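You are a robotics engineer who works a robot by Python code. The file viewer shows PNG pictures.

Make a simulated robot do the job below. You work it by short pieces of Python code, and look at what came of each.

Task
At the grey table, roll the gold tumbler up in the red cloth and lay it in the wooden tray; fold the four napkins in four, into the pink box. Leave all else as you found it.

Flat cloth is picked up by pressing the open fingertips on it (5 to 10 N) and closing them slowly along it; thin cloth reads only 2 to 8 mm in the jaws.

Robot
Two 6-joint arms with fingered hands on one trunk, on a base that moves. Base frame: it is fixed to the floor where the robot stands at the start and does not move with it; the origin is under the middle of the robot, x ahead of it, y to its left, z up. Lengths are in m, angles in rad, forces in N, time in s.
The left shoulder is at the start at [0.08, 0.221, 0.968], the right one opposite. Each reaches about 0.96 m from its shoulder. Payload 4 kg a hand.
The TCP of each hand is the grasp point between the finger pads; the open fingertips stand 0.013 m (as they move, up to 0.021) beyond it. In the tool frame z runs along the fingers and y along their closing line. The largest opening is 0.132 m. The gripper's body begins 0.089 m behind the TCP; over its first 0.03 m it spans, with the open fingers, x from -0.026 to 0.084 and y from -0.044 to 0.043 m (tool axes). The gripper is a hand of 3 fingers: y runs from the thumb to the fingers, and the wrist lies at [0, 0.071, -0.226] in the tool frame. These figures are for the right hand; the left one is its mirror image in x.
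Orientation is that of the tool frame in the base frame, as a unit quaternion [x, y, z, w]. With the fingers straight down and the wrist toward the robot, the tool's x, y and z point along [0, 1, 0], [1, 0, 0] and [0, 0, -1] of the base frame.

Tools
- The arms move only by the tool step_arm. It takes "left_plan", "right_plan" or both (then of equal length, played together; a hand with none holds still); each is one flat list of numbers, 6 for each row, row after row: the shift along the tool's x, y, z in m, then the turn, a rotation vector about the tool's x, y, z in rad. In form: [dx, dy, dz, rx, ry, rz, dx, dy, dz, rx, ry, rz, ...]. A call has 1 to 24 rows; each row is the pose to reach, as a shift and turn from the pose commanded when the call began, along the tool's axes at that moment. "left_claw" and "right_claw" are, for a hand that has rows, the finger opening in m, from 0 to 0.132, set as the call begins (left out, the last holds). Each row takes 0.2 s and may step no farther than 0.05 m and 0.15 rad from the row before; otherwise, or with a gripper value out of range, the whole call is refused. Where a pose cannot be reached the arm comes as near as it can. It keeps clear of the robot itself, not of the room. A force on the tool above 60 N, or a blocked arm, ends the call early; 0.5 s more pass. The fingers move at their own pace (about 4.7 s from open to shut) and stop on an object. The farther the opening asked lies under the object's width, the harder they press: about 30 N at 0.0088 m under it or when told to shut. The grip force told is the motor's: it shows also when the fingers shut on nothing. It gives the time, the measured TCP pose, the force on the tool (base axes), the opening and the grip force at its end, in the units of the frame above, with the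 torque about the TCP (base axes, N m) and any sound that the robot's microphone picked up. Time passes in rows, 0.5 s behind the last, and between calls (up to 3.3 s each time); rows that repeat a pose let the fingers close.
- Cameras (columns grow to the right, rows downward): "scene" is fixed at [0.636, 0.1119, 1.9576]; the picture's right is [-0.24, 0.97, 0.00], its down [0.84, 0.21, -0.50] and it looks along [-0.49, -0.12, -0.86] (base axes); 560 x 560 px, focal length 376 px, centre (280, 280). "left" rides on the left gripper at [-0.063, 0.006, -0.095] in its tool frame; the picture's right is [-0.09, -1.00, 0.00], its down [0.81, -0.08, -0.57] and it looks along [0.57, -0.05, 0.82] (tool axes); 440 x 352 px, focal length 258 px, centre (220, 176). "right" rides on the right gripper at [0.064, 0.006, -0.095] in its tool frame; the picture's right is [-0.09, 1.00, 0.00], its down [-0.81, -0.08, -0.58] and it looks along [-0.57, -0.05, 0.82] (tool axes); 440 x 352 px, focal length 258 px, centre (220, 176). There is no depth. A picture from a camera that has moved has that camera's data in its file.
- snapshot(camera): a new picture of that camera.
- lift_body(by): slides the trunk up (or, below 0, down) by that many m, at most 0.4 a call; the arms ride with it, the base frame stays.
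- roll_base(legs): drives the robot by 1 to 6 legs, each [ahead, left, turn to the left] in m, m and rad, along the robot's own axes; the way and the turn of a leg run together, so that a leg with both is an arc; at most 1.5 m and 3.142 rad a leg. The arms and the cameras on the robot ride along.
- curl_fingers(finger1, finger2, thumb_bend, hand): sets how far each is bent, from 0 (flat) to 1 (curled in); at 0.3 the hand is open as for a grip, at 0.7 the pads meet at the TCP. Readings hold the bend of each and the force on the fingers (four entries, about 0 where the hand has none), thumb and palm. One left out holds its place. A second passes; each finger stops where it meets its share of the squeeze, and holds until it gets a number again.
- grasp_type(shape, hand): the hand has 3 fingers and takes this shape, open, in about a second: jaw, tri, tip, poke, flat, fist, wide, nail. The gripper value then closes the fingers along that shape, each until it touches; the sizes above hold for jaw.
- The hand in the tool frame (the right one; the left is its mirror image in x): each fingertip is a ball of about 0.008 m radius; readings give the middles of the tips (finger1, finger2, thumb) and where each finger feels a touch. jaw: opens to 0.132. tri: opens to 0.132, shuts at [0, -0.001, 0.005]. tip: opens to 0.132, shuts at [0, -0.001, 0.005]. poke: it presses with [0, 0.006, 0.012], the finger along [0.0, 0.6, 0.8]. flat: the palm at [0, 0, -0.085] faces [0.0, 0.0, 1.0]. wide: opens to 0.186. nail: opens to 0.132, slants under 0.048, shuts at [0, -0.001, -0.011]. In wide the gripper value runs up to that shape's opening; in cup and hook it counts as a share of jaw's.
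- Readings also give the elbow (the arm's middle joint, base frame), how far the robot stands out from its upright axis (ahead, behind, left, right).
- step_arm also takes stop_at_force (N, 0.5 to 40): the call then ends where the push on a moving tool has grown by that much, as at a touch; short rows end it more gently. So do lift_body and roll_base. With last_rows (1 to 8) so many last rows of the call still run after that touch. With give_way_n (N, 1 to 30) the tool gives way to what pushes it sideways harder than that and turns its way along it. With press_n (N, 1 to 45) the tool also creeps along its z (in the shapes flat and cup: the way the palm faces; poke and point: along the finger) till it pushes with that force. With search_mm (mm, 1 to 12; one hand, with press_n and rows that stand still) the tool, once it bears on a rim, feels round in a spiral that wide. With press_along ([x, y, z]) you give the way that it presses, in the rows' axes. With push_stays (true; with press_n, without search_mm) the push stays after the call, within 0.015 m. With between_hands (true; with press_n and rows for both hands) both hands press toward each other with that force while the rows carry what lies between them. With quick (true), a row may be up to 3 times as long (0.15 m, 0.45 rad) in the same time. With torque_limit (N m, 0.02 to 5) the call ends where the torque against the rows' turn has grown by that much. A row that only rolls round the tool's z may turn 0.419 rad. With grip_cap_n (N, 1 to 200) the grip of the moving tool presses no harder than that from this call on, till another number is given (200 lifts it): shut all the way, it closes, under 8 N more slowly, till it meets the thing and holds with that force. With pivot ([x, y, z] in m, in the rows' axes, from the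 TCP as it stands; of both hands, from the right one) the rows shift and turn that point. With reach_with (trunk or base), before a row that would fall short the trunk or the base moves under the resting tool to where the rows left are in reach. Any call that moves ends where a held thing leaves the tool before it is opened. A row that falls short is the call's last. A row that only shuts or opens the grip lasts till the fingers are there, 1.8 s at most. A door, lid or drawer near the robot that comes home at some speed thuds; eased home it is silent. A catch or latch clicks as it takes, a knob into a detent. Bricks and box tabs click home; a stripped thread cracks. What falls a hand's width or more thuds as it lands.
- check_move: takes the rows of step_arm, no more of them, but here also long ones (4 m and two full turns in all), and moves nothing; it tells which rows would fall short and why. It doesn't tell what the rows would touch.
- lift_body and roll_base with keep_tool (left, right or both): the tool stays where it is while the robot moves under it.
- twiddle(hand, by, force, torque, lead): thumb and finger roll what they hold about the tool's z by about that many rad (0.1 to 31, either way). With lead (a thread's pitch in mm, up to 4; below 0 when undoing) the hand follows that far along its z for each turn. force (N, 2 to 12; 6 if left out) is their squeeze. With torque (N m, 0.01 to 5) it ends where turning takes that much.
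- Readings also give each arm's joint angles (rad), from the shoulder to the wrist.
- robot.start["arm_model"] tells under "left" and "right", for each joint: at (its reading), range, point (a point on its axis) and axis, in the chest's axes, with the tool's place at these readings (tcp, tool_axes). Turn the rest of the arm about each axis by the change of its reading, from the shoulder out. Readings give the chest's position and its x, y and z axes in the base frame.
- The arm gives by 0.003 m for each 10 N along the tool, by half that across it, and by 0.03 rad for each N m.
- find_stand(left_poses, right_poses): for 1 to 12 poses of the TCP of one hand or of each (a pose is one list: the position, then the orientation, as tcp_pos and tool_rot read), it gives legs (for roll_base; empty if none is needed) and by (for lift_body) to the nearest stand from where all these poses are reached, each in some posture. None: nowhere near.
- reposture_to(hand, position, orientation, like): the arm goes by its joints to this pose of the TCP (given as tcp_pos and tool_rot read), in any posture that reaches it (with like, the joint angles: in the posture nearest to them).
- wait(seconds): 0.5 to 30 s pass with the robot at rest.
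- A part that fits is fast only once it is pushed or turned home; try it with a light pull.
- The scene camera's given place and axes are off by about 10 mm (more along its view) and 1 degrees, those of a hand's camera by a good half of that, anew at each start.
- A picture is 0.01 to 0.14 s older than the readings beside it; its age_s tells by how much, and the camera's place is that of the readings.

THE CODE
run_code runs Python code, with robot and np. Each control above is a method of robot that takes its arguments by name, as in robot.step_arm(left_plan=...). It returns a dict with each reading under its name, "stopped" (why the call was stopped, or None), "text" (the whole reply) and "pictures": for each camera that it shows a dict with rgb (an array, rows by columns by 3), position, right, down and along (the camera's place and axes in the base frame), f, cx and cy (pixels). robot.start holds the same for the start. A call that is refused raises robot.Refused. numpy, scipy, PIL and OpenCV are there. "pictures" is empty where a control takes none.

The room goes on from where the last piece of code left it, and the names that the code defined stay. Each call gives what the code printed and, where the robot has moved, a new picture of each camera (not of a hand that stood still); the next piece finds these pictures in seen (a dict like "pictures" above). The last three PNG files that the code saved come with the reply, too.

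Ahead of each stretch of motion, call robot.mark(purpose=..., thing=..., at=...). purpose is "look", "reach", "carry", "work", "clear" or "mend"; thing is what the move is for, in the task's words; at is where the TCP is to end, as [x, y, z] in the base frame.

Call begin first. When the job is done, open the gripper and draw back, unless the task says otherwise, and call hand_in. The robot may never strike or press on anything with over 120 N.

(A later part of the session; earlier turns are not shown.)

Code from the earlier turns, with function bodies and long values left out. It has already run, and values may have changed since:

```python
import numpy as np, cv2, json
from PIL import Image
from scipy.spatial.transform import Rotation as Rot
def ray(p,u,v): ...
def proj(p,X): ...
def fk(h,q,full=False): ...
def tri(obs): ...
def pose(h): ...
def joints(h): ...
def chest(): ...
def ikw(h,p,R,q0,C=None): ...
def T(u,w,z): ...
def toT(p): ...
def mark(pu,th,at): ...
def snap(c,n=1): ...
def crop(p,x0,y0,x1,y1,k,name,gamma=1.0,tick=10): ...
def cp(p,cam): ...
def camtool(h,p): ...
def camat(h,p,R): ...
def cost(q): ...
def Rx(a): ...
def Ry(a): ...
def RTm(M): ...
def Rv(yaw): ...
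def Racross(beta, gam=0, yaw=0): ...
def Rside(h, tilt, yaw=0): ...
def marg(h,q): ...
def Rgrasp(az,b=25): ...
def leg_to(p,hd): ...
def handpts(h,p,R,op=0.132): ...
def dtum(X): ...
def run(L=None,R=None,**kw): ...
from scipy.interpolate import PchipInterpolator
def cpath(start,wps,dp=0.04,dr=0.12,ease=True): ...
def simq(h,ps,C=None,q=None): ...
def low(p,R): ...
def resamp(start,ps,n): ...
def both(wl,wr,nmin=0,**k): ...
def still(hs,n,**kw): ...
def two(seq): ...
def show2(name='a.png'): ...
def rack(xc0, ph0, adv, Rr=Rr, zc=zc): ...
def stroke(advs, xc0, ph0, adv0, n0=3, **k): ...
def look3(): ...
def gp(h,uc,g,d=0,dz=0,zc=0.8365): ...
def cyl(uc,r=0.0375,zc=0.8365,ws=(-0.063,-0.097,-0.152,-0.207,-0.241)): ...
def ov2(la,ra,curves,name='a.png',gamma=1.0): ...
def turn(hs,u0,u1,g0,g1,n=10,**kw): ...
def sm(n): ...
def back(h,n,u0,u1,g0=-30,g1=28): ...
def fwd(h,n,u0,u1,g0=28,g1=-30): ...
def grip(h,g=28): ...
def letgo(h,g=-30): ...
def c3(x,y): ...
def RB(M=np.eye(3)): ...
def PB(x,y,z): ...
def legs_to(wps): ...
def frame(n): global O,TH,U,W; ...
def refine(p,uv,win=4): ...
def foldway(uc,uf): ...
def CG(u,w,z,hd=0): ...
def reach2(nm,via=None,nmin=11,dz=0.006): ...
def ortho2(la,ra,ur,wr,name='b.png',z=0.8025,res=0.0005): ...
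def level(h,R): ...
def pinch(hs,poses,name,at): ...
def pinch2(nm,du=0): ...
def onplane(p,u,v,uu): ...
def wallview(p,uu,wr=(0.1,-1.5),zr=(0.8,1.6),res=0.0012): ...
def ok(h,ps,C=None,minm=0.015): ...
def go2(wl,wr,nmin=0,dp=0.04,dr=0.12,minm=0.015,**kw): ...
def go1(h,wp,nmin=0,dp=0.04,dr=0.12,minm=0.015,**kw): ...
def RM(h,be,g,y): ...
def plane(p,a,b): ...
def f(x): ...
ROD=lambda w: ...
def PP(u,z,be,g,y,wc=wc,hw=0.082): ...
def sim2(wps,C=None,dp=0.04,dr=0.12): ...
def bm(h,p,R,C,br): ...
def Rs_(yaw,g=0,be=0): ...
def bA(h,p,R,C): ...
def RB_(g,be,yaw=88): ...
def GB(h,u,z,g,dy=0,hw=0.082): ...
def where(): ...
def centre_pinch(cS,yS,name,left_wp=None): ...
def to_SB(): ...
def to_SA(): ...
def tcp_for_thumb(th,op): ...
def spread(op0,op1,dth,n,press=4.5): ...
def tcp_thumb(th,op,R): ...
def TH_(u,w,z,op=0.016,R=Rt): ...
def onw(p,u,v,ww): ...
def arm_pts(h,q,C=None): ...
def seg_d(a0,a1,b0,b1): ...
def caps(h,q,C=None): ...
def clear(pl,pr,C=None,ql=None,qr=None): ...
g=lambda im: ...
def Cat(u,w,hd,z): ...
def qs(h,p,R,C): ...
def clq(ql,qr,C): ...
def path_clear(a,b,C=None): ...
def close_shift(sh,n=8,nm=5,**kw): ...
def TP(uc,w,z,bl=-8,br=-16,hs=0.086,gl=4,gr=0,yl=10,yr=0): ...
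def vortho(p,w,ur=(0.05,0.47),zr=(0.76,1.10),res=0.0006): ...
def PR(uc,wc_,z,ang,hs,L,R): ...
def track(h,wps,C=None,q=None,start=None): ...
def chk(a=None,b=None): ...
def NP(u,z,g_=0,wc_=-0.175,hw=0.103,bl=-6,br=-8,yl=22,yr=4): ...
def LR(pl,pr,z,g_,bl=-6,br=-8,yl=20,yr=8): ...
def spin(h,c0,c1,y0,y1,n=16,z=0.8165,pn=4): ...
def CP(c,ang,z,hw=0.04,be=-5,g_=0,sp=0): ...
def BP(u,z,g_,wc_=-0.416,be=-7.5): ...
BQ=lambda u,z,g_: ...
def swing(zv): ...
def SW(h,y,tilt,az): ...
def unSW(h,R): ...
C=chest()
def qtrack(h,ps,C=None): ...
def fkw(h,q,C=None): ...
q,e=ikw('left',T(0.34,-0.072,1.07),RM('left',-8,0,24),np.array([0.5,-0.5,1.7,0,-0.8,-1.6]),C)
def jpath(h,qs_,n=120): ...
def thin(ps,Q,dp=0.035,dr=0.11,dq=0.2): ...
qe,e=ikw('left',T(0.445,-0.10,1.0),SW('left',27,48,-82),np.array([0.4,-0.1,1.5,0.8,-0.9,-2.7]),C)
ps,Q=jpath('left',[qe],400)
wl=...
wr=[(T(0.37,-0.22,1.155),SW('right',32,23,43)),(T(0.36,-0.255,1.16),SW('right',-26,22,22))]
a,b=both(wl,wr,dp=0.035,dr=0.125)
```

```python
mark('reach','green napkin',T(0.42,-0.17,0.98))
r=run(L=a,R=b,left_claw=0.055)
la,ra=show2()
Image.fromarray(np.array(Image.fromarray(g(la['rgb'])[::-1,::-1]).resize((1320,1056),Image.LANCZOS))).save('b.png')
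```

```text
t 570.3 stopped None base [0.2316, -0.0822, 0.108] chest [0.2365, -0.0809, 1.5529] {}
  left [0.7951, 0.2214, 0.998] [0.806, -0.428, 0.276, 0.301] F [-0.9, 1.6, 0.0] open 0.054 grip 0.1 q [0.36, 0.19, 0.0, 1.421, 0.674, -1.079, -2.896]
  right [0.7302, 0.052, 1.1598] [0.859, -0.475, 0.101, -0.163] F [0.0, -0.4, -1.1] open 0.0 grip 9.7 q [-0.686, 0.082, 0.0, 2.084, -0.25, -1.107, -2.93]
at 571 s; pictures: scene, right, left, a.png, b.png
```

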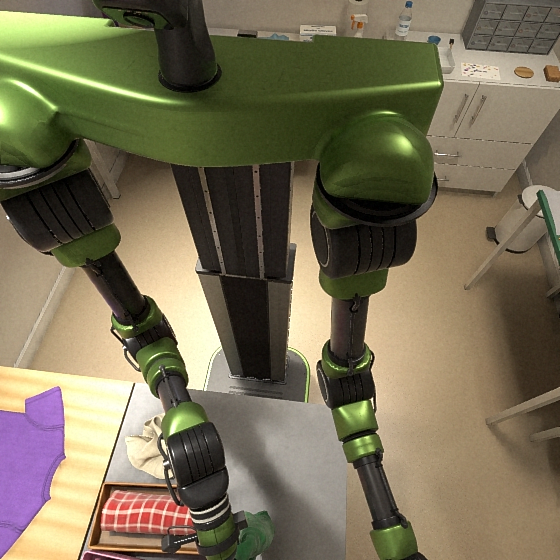

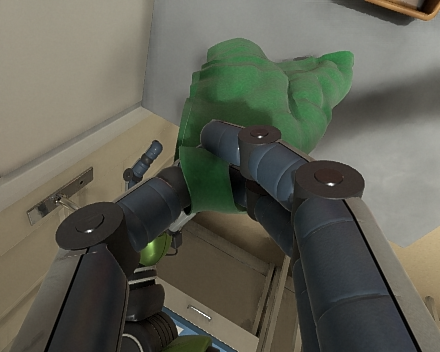

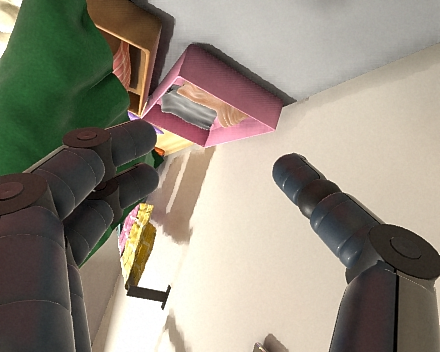

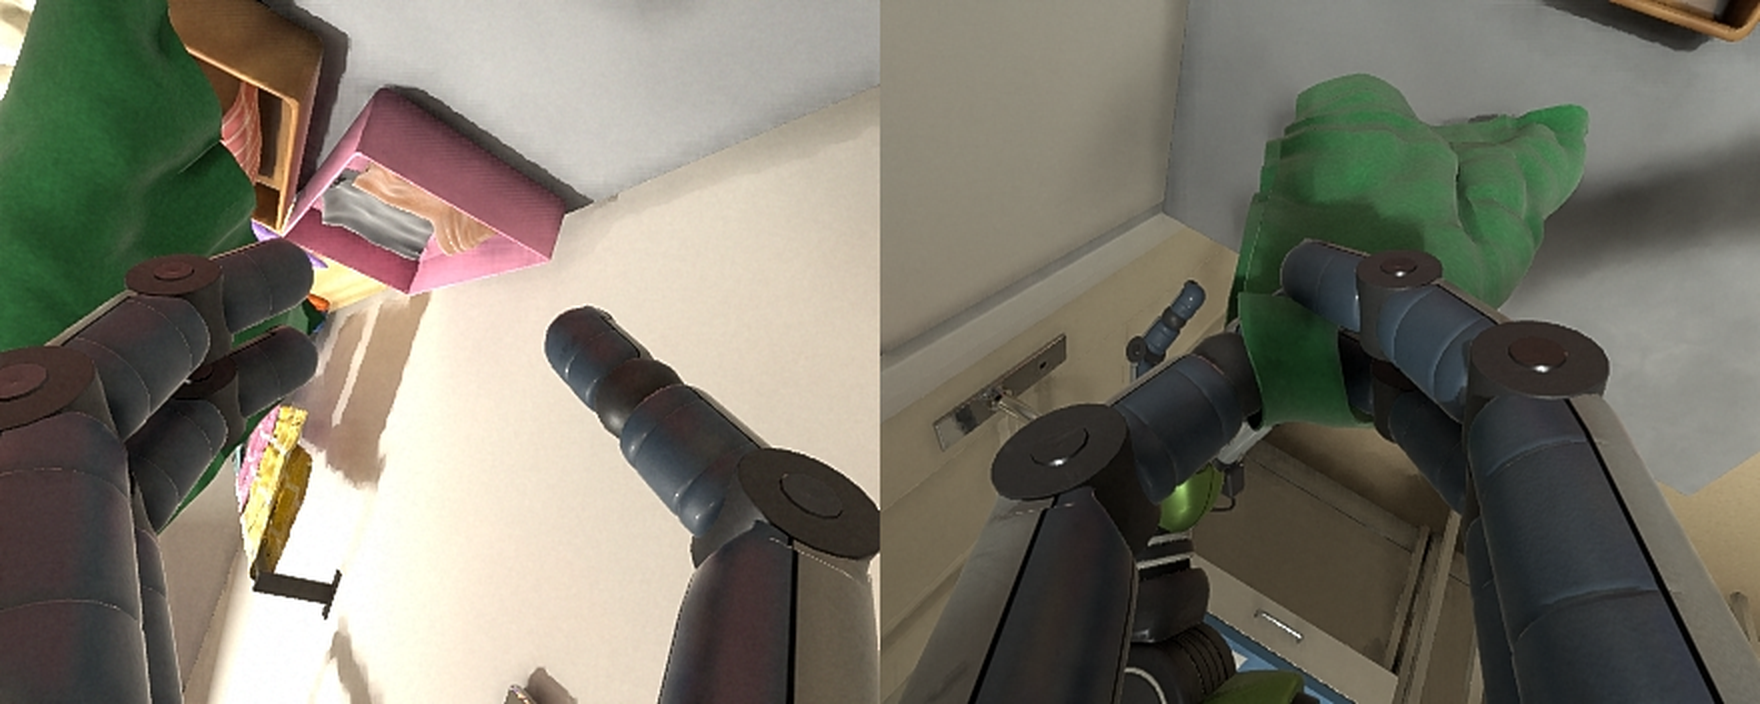

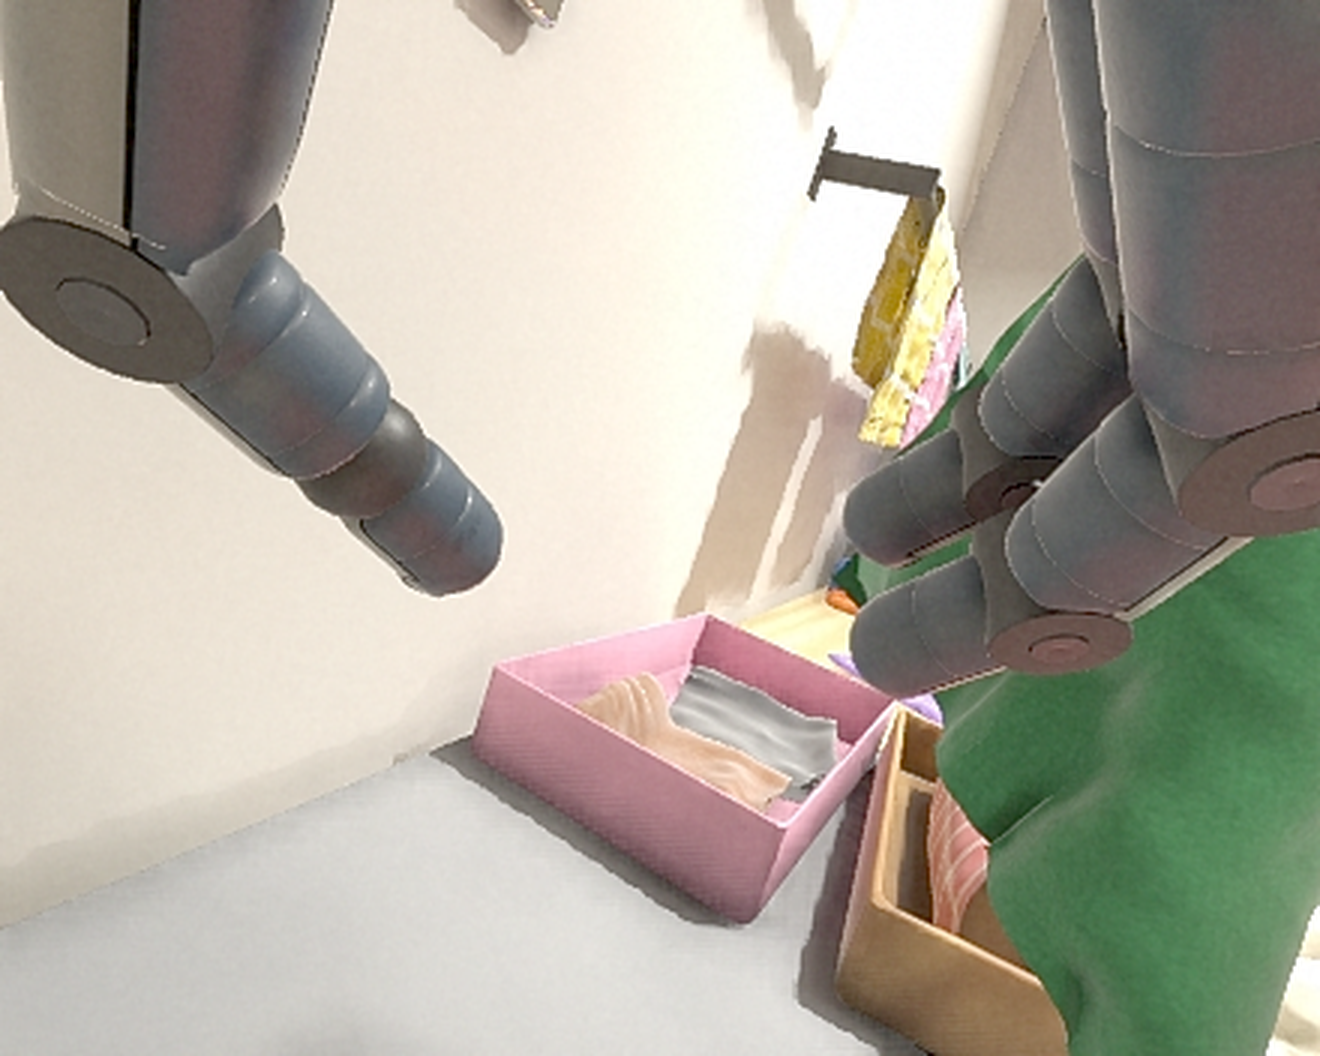

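```python
la=cp(snap('left',4),'left'); ra=cp(snap('right',4),'right')
crop(la,60,60,200,280,5,'a.png',gamma=0.6)
crop(ra,150,20,370,230,5,'b.png',gamma=0.7)
o,d=ray(la,163,158)
for t in [0.14,0.16,0.18,0.2,0.22,0.24,0.26]:
    X=o+t*d; print(toT(X).round(3),proj(ra,X)[0].round(0),round(np.linalg.norm(X-pose('right')[0]),3))
lh1=la
```

```text
[ 0.426 -0.123  0.995] [190. 147.] 0.22
[ 0.429 -0.143  0.993] [193. 133.] 0.212
[ 0.432 -0.163  0.99 ] [196. 118.] 0.206
[ 0.435 -0.182  0.987] [199. 101.] 0.201
[ 0.438 -0.202  0.985] [202.  84.] 0.199
[ 0.441 -0.221  0.982] [206.  65.] 0.198
[ 0.444 -0.241  0.979] [209.  45.] 0.199
at 571 s; pictures: a.png, b.png
```

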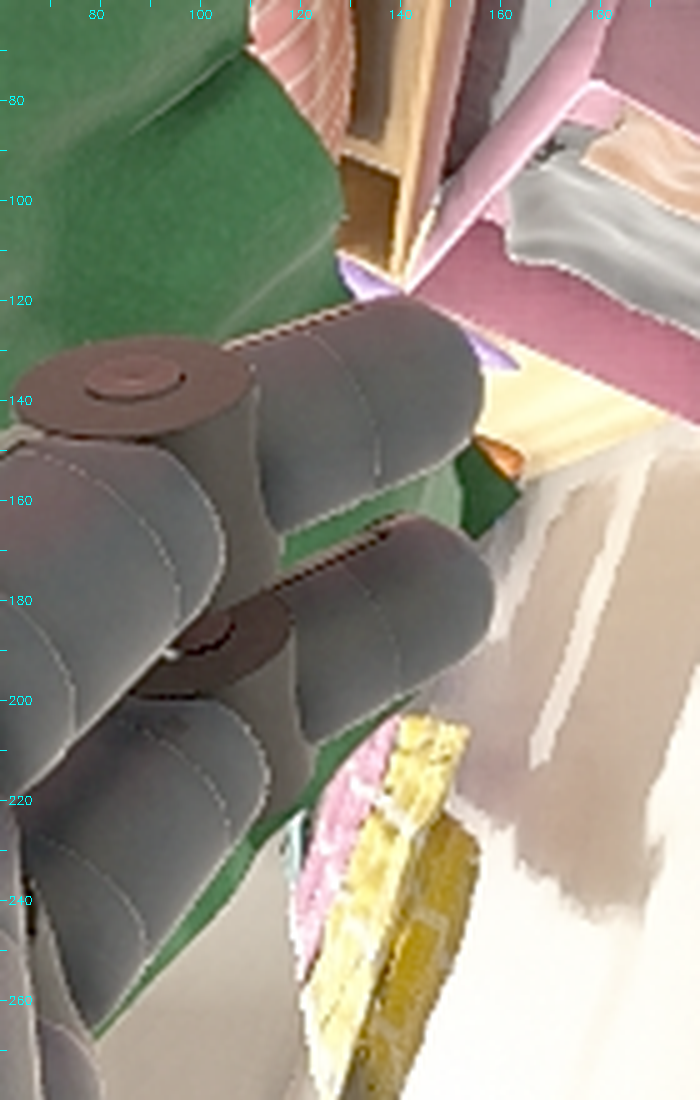

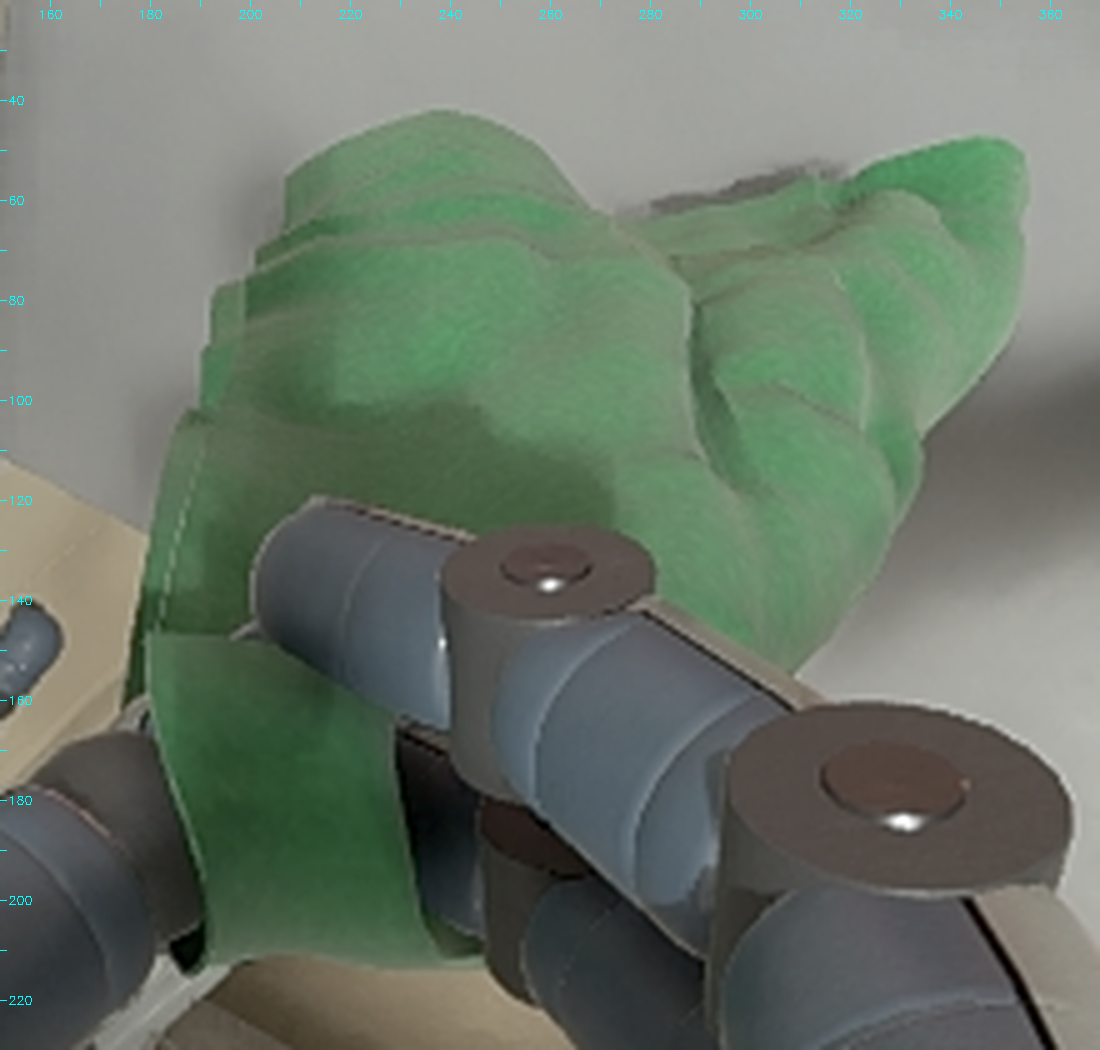

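```python
r=go1('left',[(T(0.408,-0.14,0.995),SW('left',24,48,-84))],dp=0.02)
la=cp(snap('left',4),'left'); ra=cp(snap('right',4),'right')
crop(la,100,60,320,300,4,'a.png',gamma=0.6)
crop(ra,130,20,370,230,4,'b.png',gamma=0.7)
lh2=la
```

```text
left n 4 err 0.0000 margin 0.11 maxdq 0.04 qend [ 0.29  0.07  1.55  0.67 -1.06 -2.88]
t 572.7 stopped None base [0.2316, -0.0822, 0.108] chest [0.2362, -0.0811, 1.5529] {}
  left [0.7637, 0.1702, 0.9954] [0.792, -0.454, 0.275, 0.301] F [-0.8, 1.8, 0.6] open 0.054 grip 0.1 q [0.288, 0.066, 0.0, 1.564, 0.667, -1.065, -2.878]
at 573 s; pictures: scene, left, a.png, b.png
```

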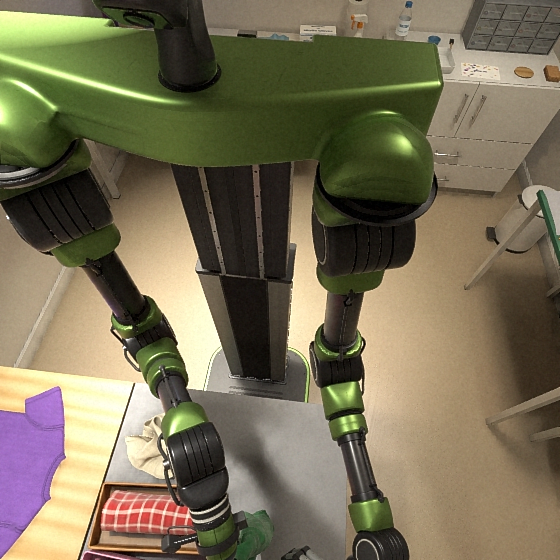

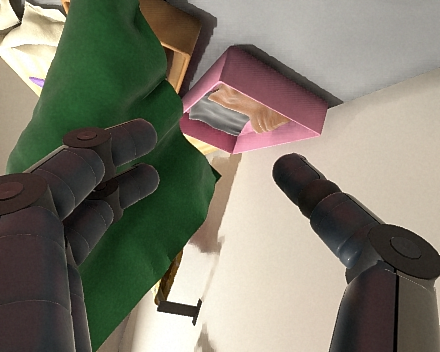

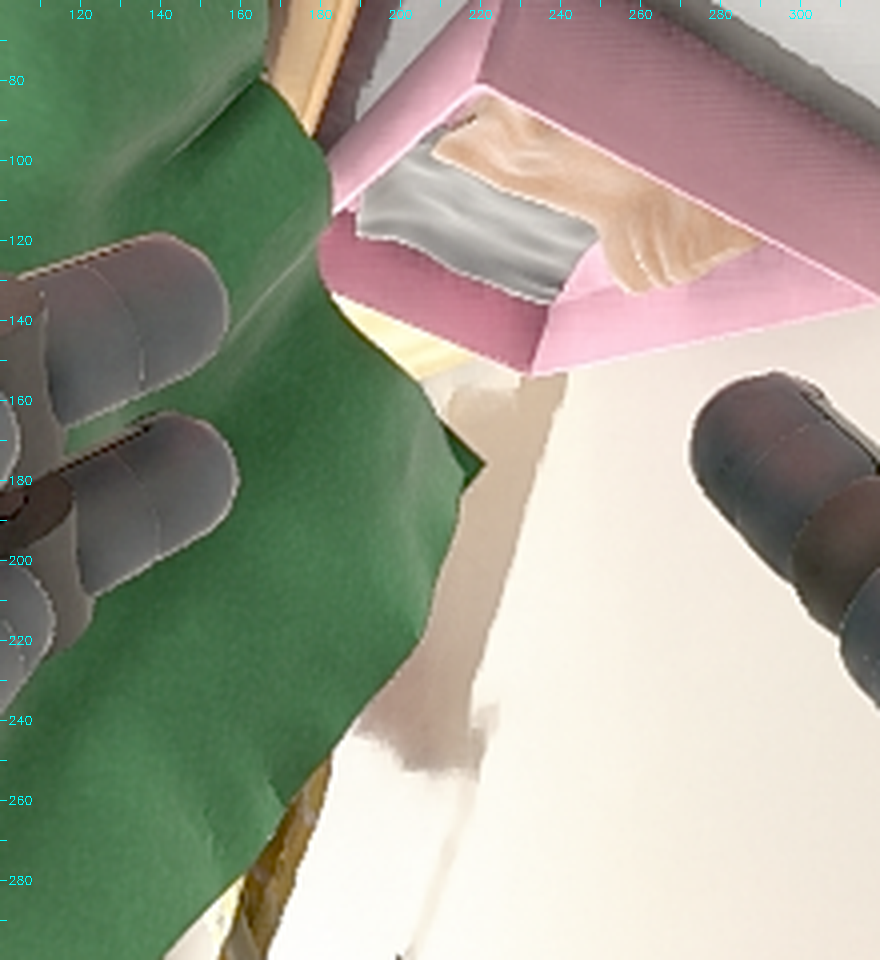

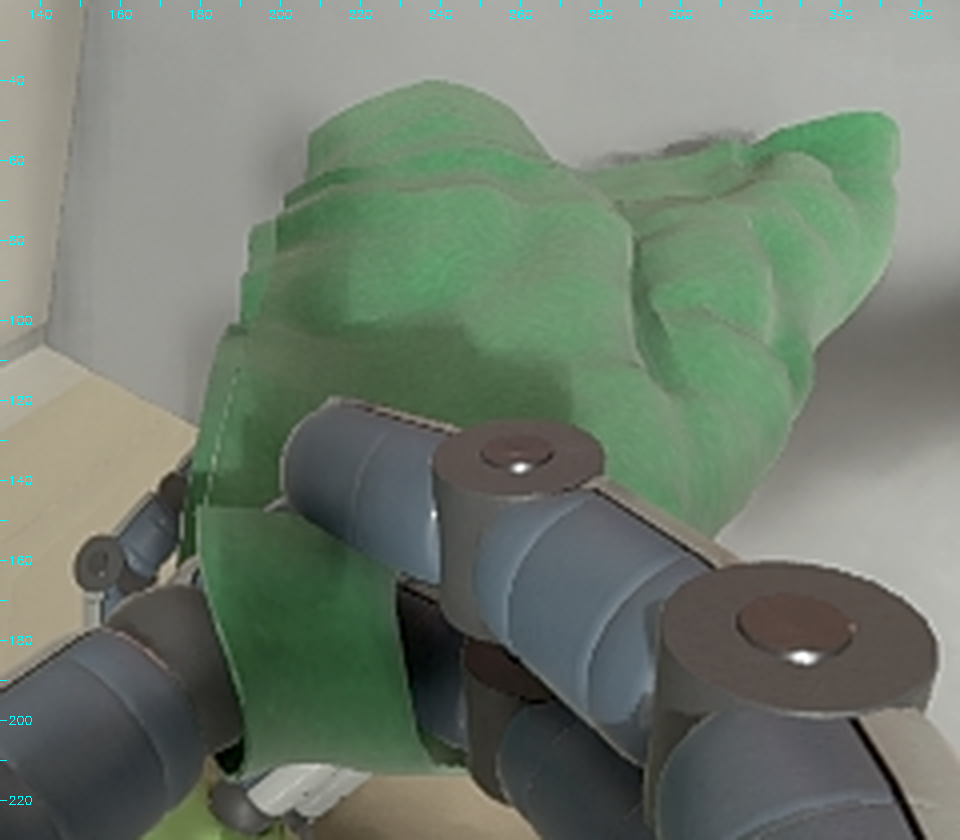

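```python
for nm,o in [('tip LL',[(lh1,164.3,157.5),(lh2,221.5,176)]),('tip LLR',[(lh1,164.3,157.5),(lh2,221.5,176),(ra,207,54)]),('k1',[(lh1,128.5,102),(lh2,183,106)]),('k2',[(lh1,110,70),(lh2,166,80)]),('k3',[(lh1,143,199),(lh2,205.5,219)]),('k4',[(lh1,151.5,163),(lh2,216,180)])]:
    X,e=tri(o); print(nm,toT(X).round(3),e,proj(ra,X)[0].round(0))
for px in [(186,102),(192,77),(201,70),(190,90)]:
    o,d=ray(ra,*px)
    print(px,[(toT(o+d*(z-o[2])/d[2]).round(3).tolist(),proj(lh2,o+d*(z-o[2])/d[2])[0].round(0).tolist()) for z in [1.06,1.03,1.0,0.98]])
crop(lh2,170,130,240,240,9,'a.png',gamma=0.5)
```

```text
tip LL [ 0.444 -0.231  0.98 ] [[-0.2, 0.6], [0.2, -0.7]] [207.  55.]
tip LLR [ 0.444 -0.232  0.98 ] [[-0.1, 0.6], [0.0, -0.7], [-0.1, 0.0]] [207.  54.]
k1 [ 0.396 -0.223  0.944] [[-0.4, -3.5], [0.4, 3.9]] [254.  74.]
k2 [ 0.376 -0.212  0.933] [[0.0, 0.6], [-0.0, -0.7]] [267.  88.]
k3 [ 0.437 -0.217  1.02 ] [[0.9, -2.4], [-0.9, 2.8]] [192.  81.]
k4 [ 0.431 -0.203  0.991] [[0.4, -1.6], [-0.4, 1.8]] [206.  87.]
(186, 102) [([0.421, -0.217, 1.06], [167.0, 270.0]), ([0.433, -0.199, 1.03], [203.0, 238.0]), ([0.445, -0.181, 1.0], [242.0, 203.0]), ([0.453, -0.169, 0.98], [271.0, 177.0])]
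(192, 77) [([0.422, -0.239, 1.06], [163.0, 262.0]), ([0.434, -0.225, 1.03], [194.0, 232.0]), ([0.446, -0.211, 1.0], [226.0, 200.0]), ([0.454, -0.201, 0.98], [248.0, 178.0])]
(201, 70) [([0.416, -0.248, 1.06], [155.0, 257.0]), ([0.427, -0.235, 1.03], [183.0, 227.0]), ([0.438, -0.222, 1.0], [212.0, 196.0]), ([0.446, -0.213, 0.98], [232.0, 175.0])]
(190, 90) [([0.421, -0.228, 1.06], [164.0, 265.0]), ([0.432, -0.212, 1.03], [197.0, 234.0]), ([0.444, -0.196, 1.0], [232.0, 201.0]), ([0.452, -0.186, 0.98], [256.0, 177.0])]
at 573 s; pictures: a.png
```

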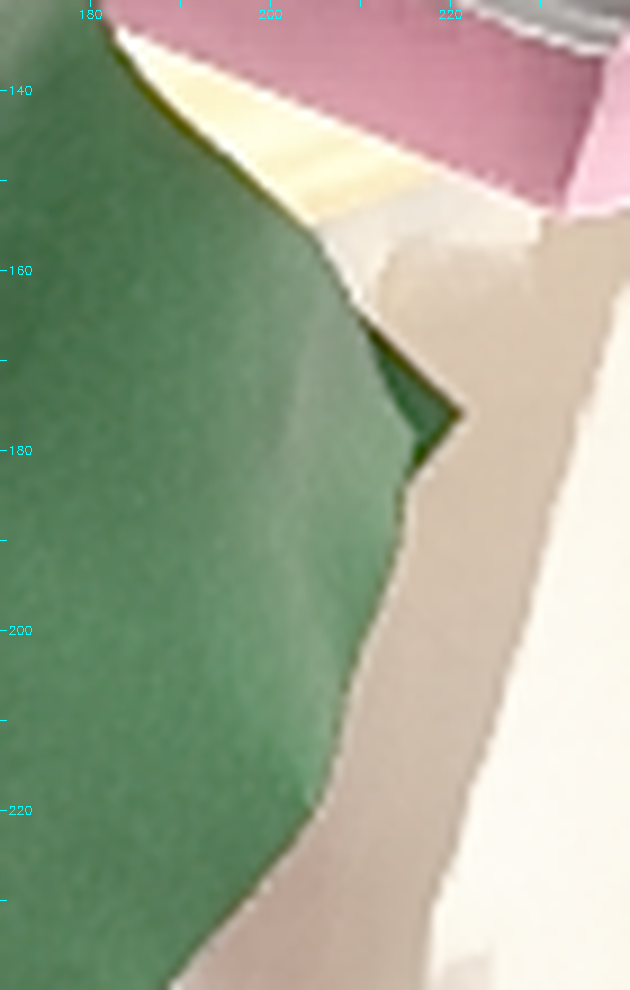

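```python
for y,tl,az in [(-26,55,25),(-30,65,28),(-35,72,32),(-26,65,20)]:
    wr=[(T(0.365,-0.258,1.16),SW('right',y,tl,az))]
    wl=[(T(0.39,-0.085,0.995),SW('left',28,48,-80))]
    a,b=both(wl,wr,dp=0.02,dr=0.09)
    print(y,tl,az,len(a)); print(qtrack('right',b)[[len(b)//2,-1]]); print(path_clear(a,b).min())
```

```text
-26 55 25 7
[[-0.71 -0.11  2.1  -0.47 -0.6  -2.73  0.  ]
 [-0.71 -0.2   2.04 -0.99 -0.32 -2.21  0.01]]
0.141
-30 65 28 9
[[-0.69 -0.16  2.09 -0.5  -0.45 -2.7   0.  ]
 [-0.68 -0.24  1.96 -2.22 -0.2  -0.99  0.01]]
0.139
-35 72 32 11
[[-0.67 -0.19  2.07 -0.44 -0.34 -2.74  0.01]
 [-0.62 -0.25  1.88 -2.86 -0.32 -0.13 62.81]]
0.138
-26 65 20 9
[[-0.75 -0.14  2.07 -0.7  -0.52 -2.56  0.  ]
 [-0.77 -0.22  1.94 -1.92 -0.36 -1.39  0.  ]]
0.139
at 573 s; pictures: none, as the robot has not moved
```

```python
wr=[(T(0.37,-0.258,1.16),SW('right',-24,66,10))]
wl=[(T(0.39,-0.085,0.995),SW('left',28,48,-80))]
a,b=both(wl,wr,dp=0.02,dr=0.09)
Q=qtrack('right',b); print(Q)
t=chk(a,b)
if 'every row' in t and np.abs(np.diff(Q[:,:6],axis=0)).max()<0.35:
    mark('work','green napkin',T(0.37,-0.258,1.16))
    r=run(L=a,R=b)
    la,ra=show2()
    Image.fromarray(np.array(Image.fromarray(g(la['rgb'])[::-1,::-1]).resize((1320,1056),Image.LANCZOS))).save('b.png')
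```

```text
[[-0.7   0.04  2.09 -0.31 -1.01 -2.9   0.01]
 [-0.73  0.    2.09 -0.39 -0.91 -2.86  0.  ]
 [-0.75 -0.04  2.09 -0.49 -0.82 -2.79  0.  ]
 [-0.77 -0.07  2.08 -0.61 -0.72 -2.71  0.  ]
 [-0.79 -0.1   2.06 -0.76 -0.64 -2.59  0.  ]
 [-0.81 -0.13  2.03 -0.95 -0.57 -2.43  0.  ]
 [-0.82 -0.15  2.   -1.18 -0.51 -2.23  0.  ]
 [-0.83 -0.16  1.96 -1.44 -0.49 -1.99  0.  ]
 [-0.84 -0.17  1.91 -1.72 -0.5  -1.75  0.  ]
 [-0.85 -0.17  1.89 -1.85 -0.51 -1.63  0.  ]]
every row is in reach
left fingertips at the last pose, as now bent (base frame): [[0.705, 0.21, 0.992], [0.716, 0.198, 1.008], [0.771, 0.238, 0.984]]
right fingertips at the last pose, as now bent (base frame): [[0.747, 0.039, 1.157], [0.738, 0.06, 1.15], [0.743, 0.052, 1.162]]
t 575.2 stopped None base [0.2316, -0.0822, 0.108] chest [0.2355, -0.0813, 1.5529] {}
  left [0.7396, 0.2241, 0.9951] [0.809, -0.424, 0.282, 0.293] F [-1.0, 1.3, 0.1] open 0.054 grip 0.0 q [0.428, 0.047, 0.0, 1.587, 0.693, -1.115, -2.932]
  right [0.7393, 0.05, 1.16] [0.73, -0.413, 0.377, -0.393] F [-1.3, 0.6, -1.6] open 0.0 grip 9.8 q [-0.848, -0.176, 0.0, 1.894, -1.85, -0.506, -1.632]
at 576 s; pictures: scene, right, left, a.png, b.png
```

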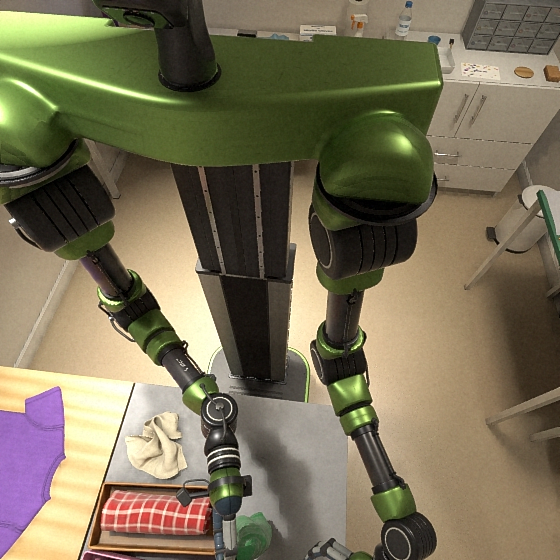

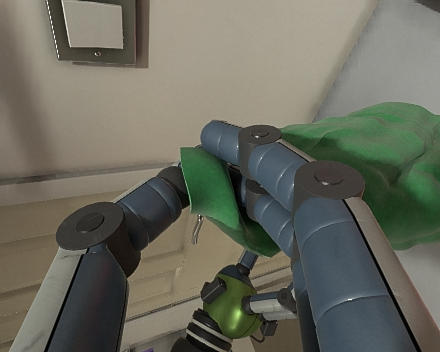

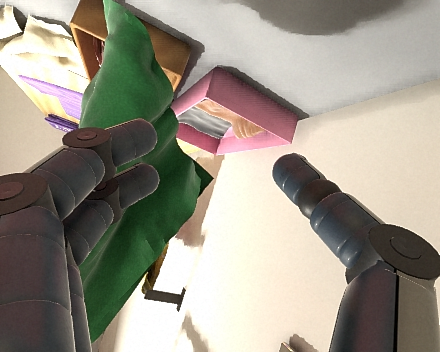

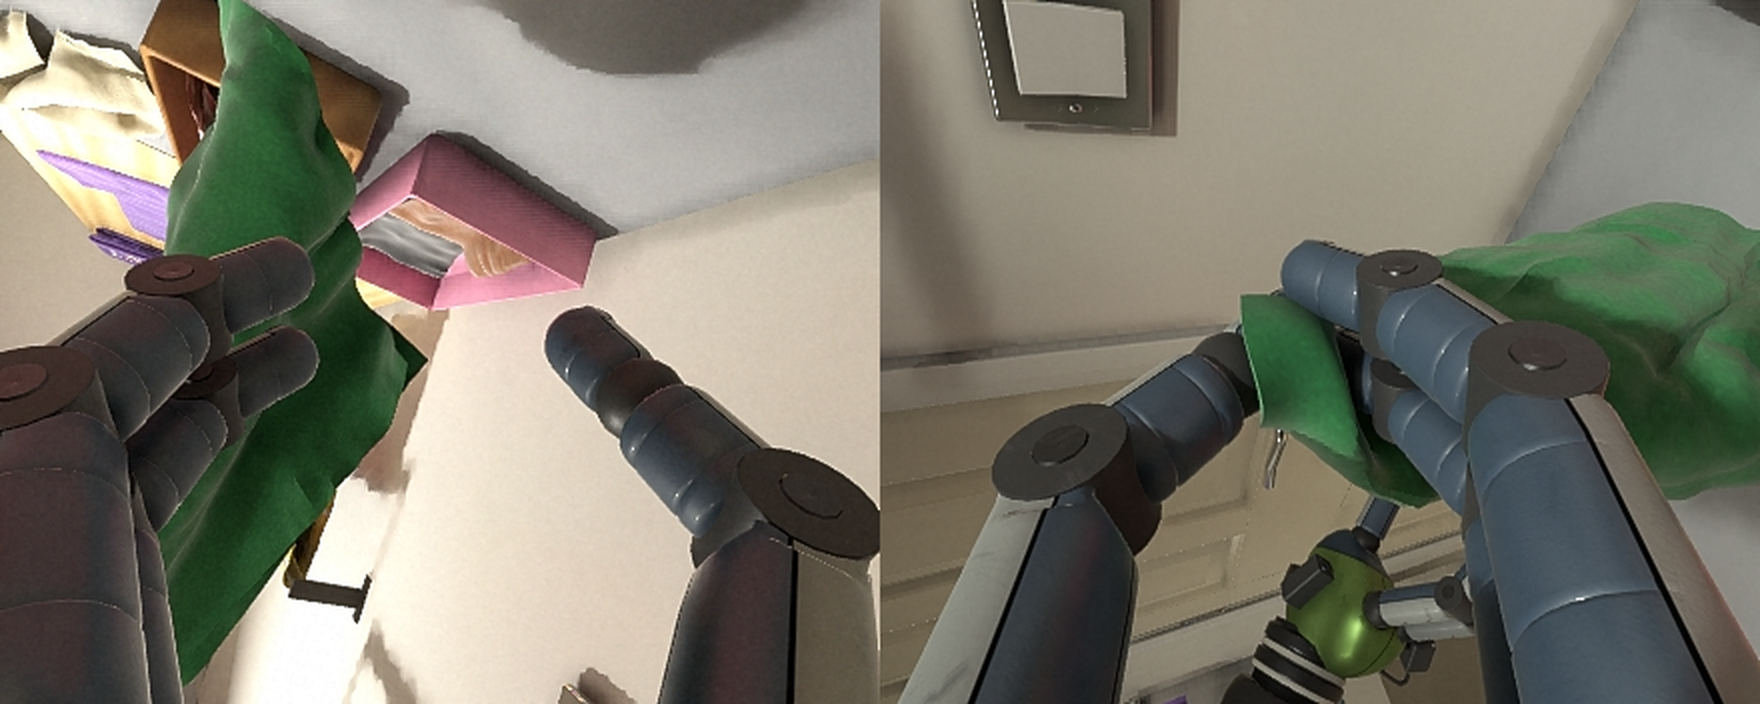

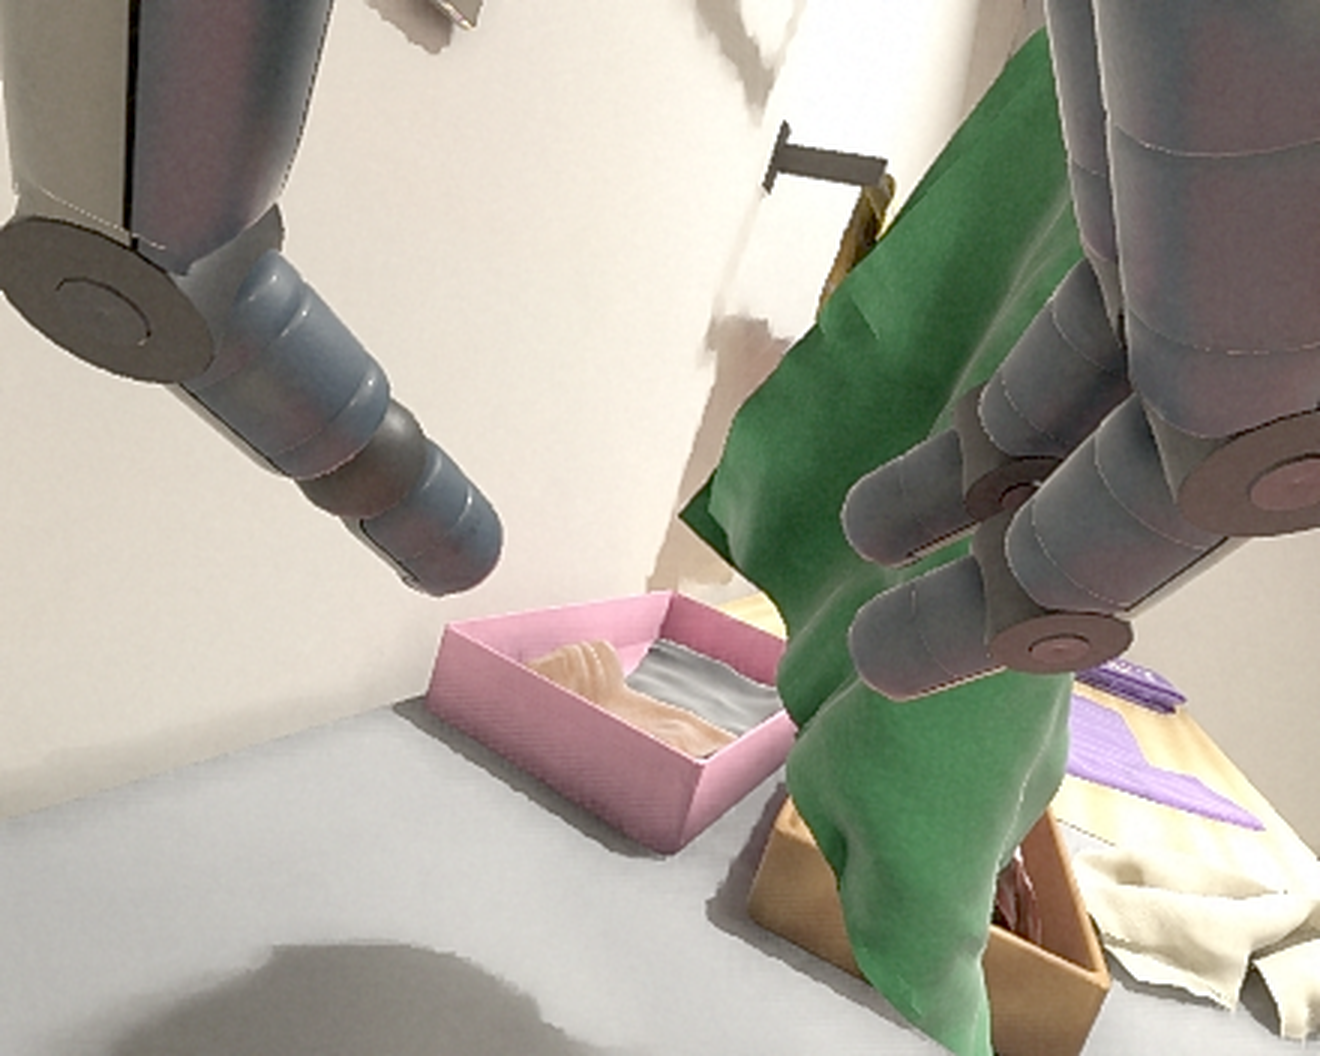

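```python
def wristpath(h,q456,pos,n,q0=None):
    q0=joints(h).copy() if q0 is None else q0.copy(); p0=fkw(h,q0)[0]; dp=pose(h)[0]-p0 if q0 is None else 0; out=[];Q=[]; q=q0.copy()
    for i in range(1,n+1):
        s=i/n; q[3:]=q0[3:]*(1-s)+np.array(q456)*s; tgt=p0*(1-s)+pos*s
        for k in range(30):
            p=fkw(h,q)[0]; J=np.array([(fkw(h,q+1e-5*np.eye(6)[j])[0]-p)/1e-5 for j in range(3)]).T
            q[:3]+=np.linalg.solve(J,tgt-p)
            if np.linalg.norm(tgt-p)<1e-6: break
        out.append(fkw(h,q)); Q.append(q.copy())
    return out,np.array(Q)
print(fkw('right',joints('right'))[0]-pose('right')[0],Rot.from_matrix(fkw('right',joints('right'))[1]@pose('right')[1].T).as_rotvec())
for q456 in [(-1.85,0.3,-1.63),(-1.85,0.3,-2.3),(-1.85,0.5,-2.6),(-1.85,-0.3,-2.8),(-1.85,-0.5,-2.9),(-2.3,-0.4,-2.9)]:
    b,Q=wristpath('right',q456,T(0.35,-0.262,1.16),10)
    print(q456,Q[-1].round(2),unSW('right',b[-1][1]))
```

```text
[-0.0017 -0.0002  0.0019] [ 0.0017 -0.0039  0.0001]
(-1.85, 0.3, -1.63) [-0.55 -0.26  2.05 -1.85  0.3  -1.63] (np.float64(-57.1), np.float64(60.2), np.float64(31.5))
(-1.85, 0.3, -2.3) [-0.63 -0.28  2.   -1.85  0.3  -2.3 ] (np.float64(-81.1), np.float64(73.6), np.float64(17.4))
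(-1.85, 0.5, -2.6) [-0.57 -0.28  1.98 -1.85  0.5  -2.6 ] (np.float64(-100.8), np.float64(80.2), np.float64(20.4))
(-1.85, -0.3, -2.8) [-0.91 -0.2   1.79 -1.85 -0.3  -2.8 ] (np.float64(-78.3), np.float64(91.4), np.float64(-4.7))
(-1.85, -0.5, -2.9) [-0.97 -0.14  1.69 -1.85 -0.5  -2.9 ] (np.float64(-73.9), np.float64(95.7), np.float64(-12.3))
(-2.3, -0.4, -2.9) [-0.88 -0.16  1.58 -2.3  -0.4  -2.9 ] (np.float64(-103.0), np.float64(113.4), np.float64(-4.6))
at 576 s; pictures: none, as the robot has not moved
```

```python
b,Q=wristpath('right',(-1.8,-0.35,-2.88),T(0.35,-0.262,1.16),12)
print(Q[-1].round(2),unSW('right',b[-1][1]))
b=cpath(pose('right'),[b[5],b[-1]],dp=0.02,dr=0.1)
Q=qtrack('right',b); print(Q)
t=chk(None,b)
if 'every row' in t and np.abs(np.diff(Q[:,:6],axis=0)).max()<0.35:
    r=run(R=b)
    la,ra=show2()
    Image.fromarray(np.array(Image.fromarray(g(la['rgb'])[::-1,::-1]).resize((1320,1056),Image.LANCZOS))).save('b.png')
```

```text
[-0.93 -0.19  1.77 -1.8  -0.35 -2.88] (np.float64(-77.8), np.float64(92.2), np.float64(-6.7))
[[-0.86 -0.17  1.88 -1.85 -0.49 -1.72  0.01]
 [-0.87 -0.17  1.88 -1.85 -0.48 -1.81  0.01]
 [-0.88 -0.17  1.87 -1.85 -0.47 -1.9   0.01]
 [-0.89 -0.17  1.87 -1.85 -0.46 -2.    0.01]
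 [-0.9  -0.17  1.86 -1.84 -0.45 -2.09  0.01]
 [-0.9  -0.17  1.85 -1.83 -0.43 -2.19  0.01]
 [-0.91 -0.17  1.84 -1.83 -0.42 -2.29  0.01]
 [-0.92 -0.17  1.83 -1.83 -0.41 -2.37  0.01]
 [-0.92 -0.18  1.82 -1.83 -0.4  -2.46  0.01]
 [-0.92 -0.18  1.81 -1.83 -0.39 -2.55  0.  ]
 [-0.93 -0.18  1.8  -1.83 -0.38 -2.64  0.  ]
 [-0.93 -0.18  1.79 -1.82 -0.37 -2.73  0.  ]
 [-0.93 -0.19  1.78 -1.81 -0.36 -2.83  0.  ]
 [-0.93 -0.19  1.77 -1.8  -0.35 -2.88  0.01]]
every row is in reach
right fingertips at the last pose, as now bent (base frame): [[0.725, 0.039, 1.172], [0.726, 0.039, 1.148], [0.723, 0.047, 1.16]]
t 579.8 stopped None base [0.2316, -0.0822, 0.108] chest [0.2354, -0.0814, 1.5529] {}
  right [0.7199, 0.0434, 1.16] [0.694, -0.038, 0.718, -0.034] F [-0.8, 0.9, -1.4] open 0.0 grip 9.5 q [-0.932, -0.19, 0.0, 1.778, -1.791, -0.361, -2.887]
at 580 s; pictures: scene, right, a.png, b.png
```

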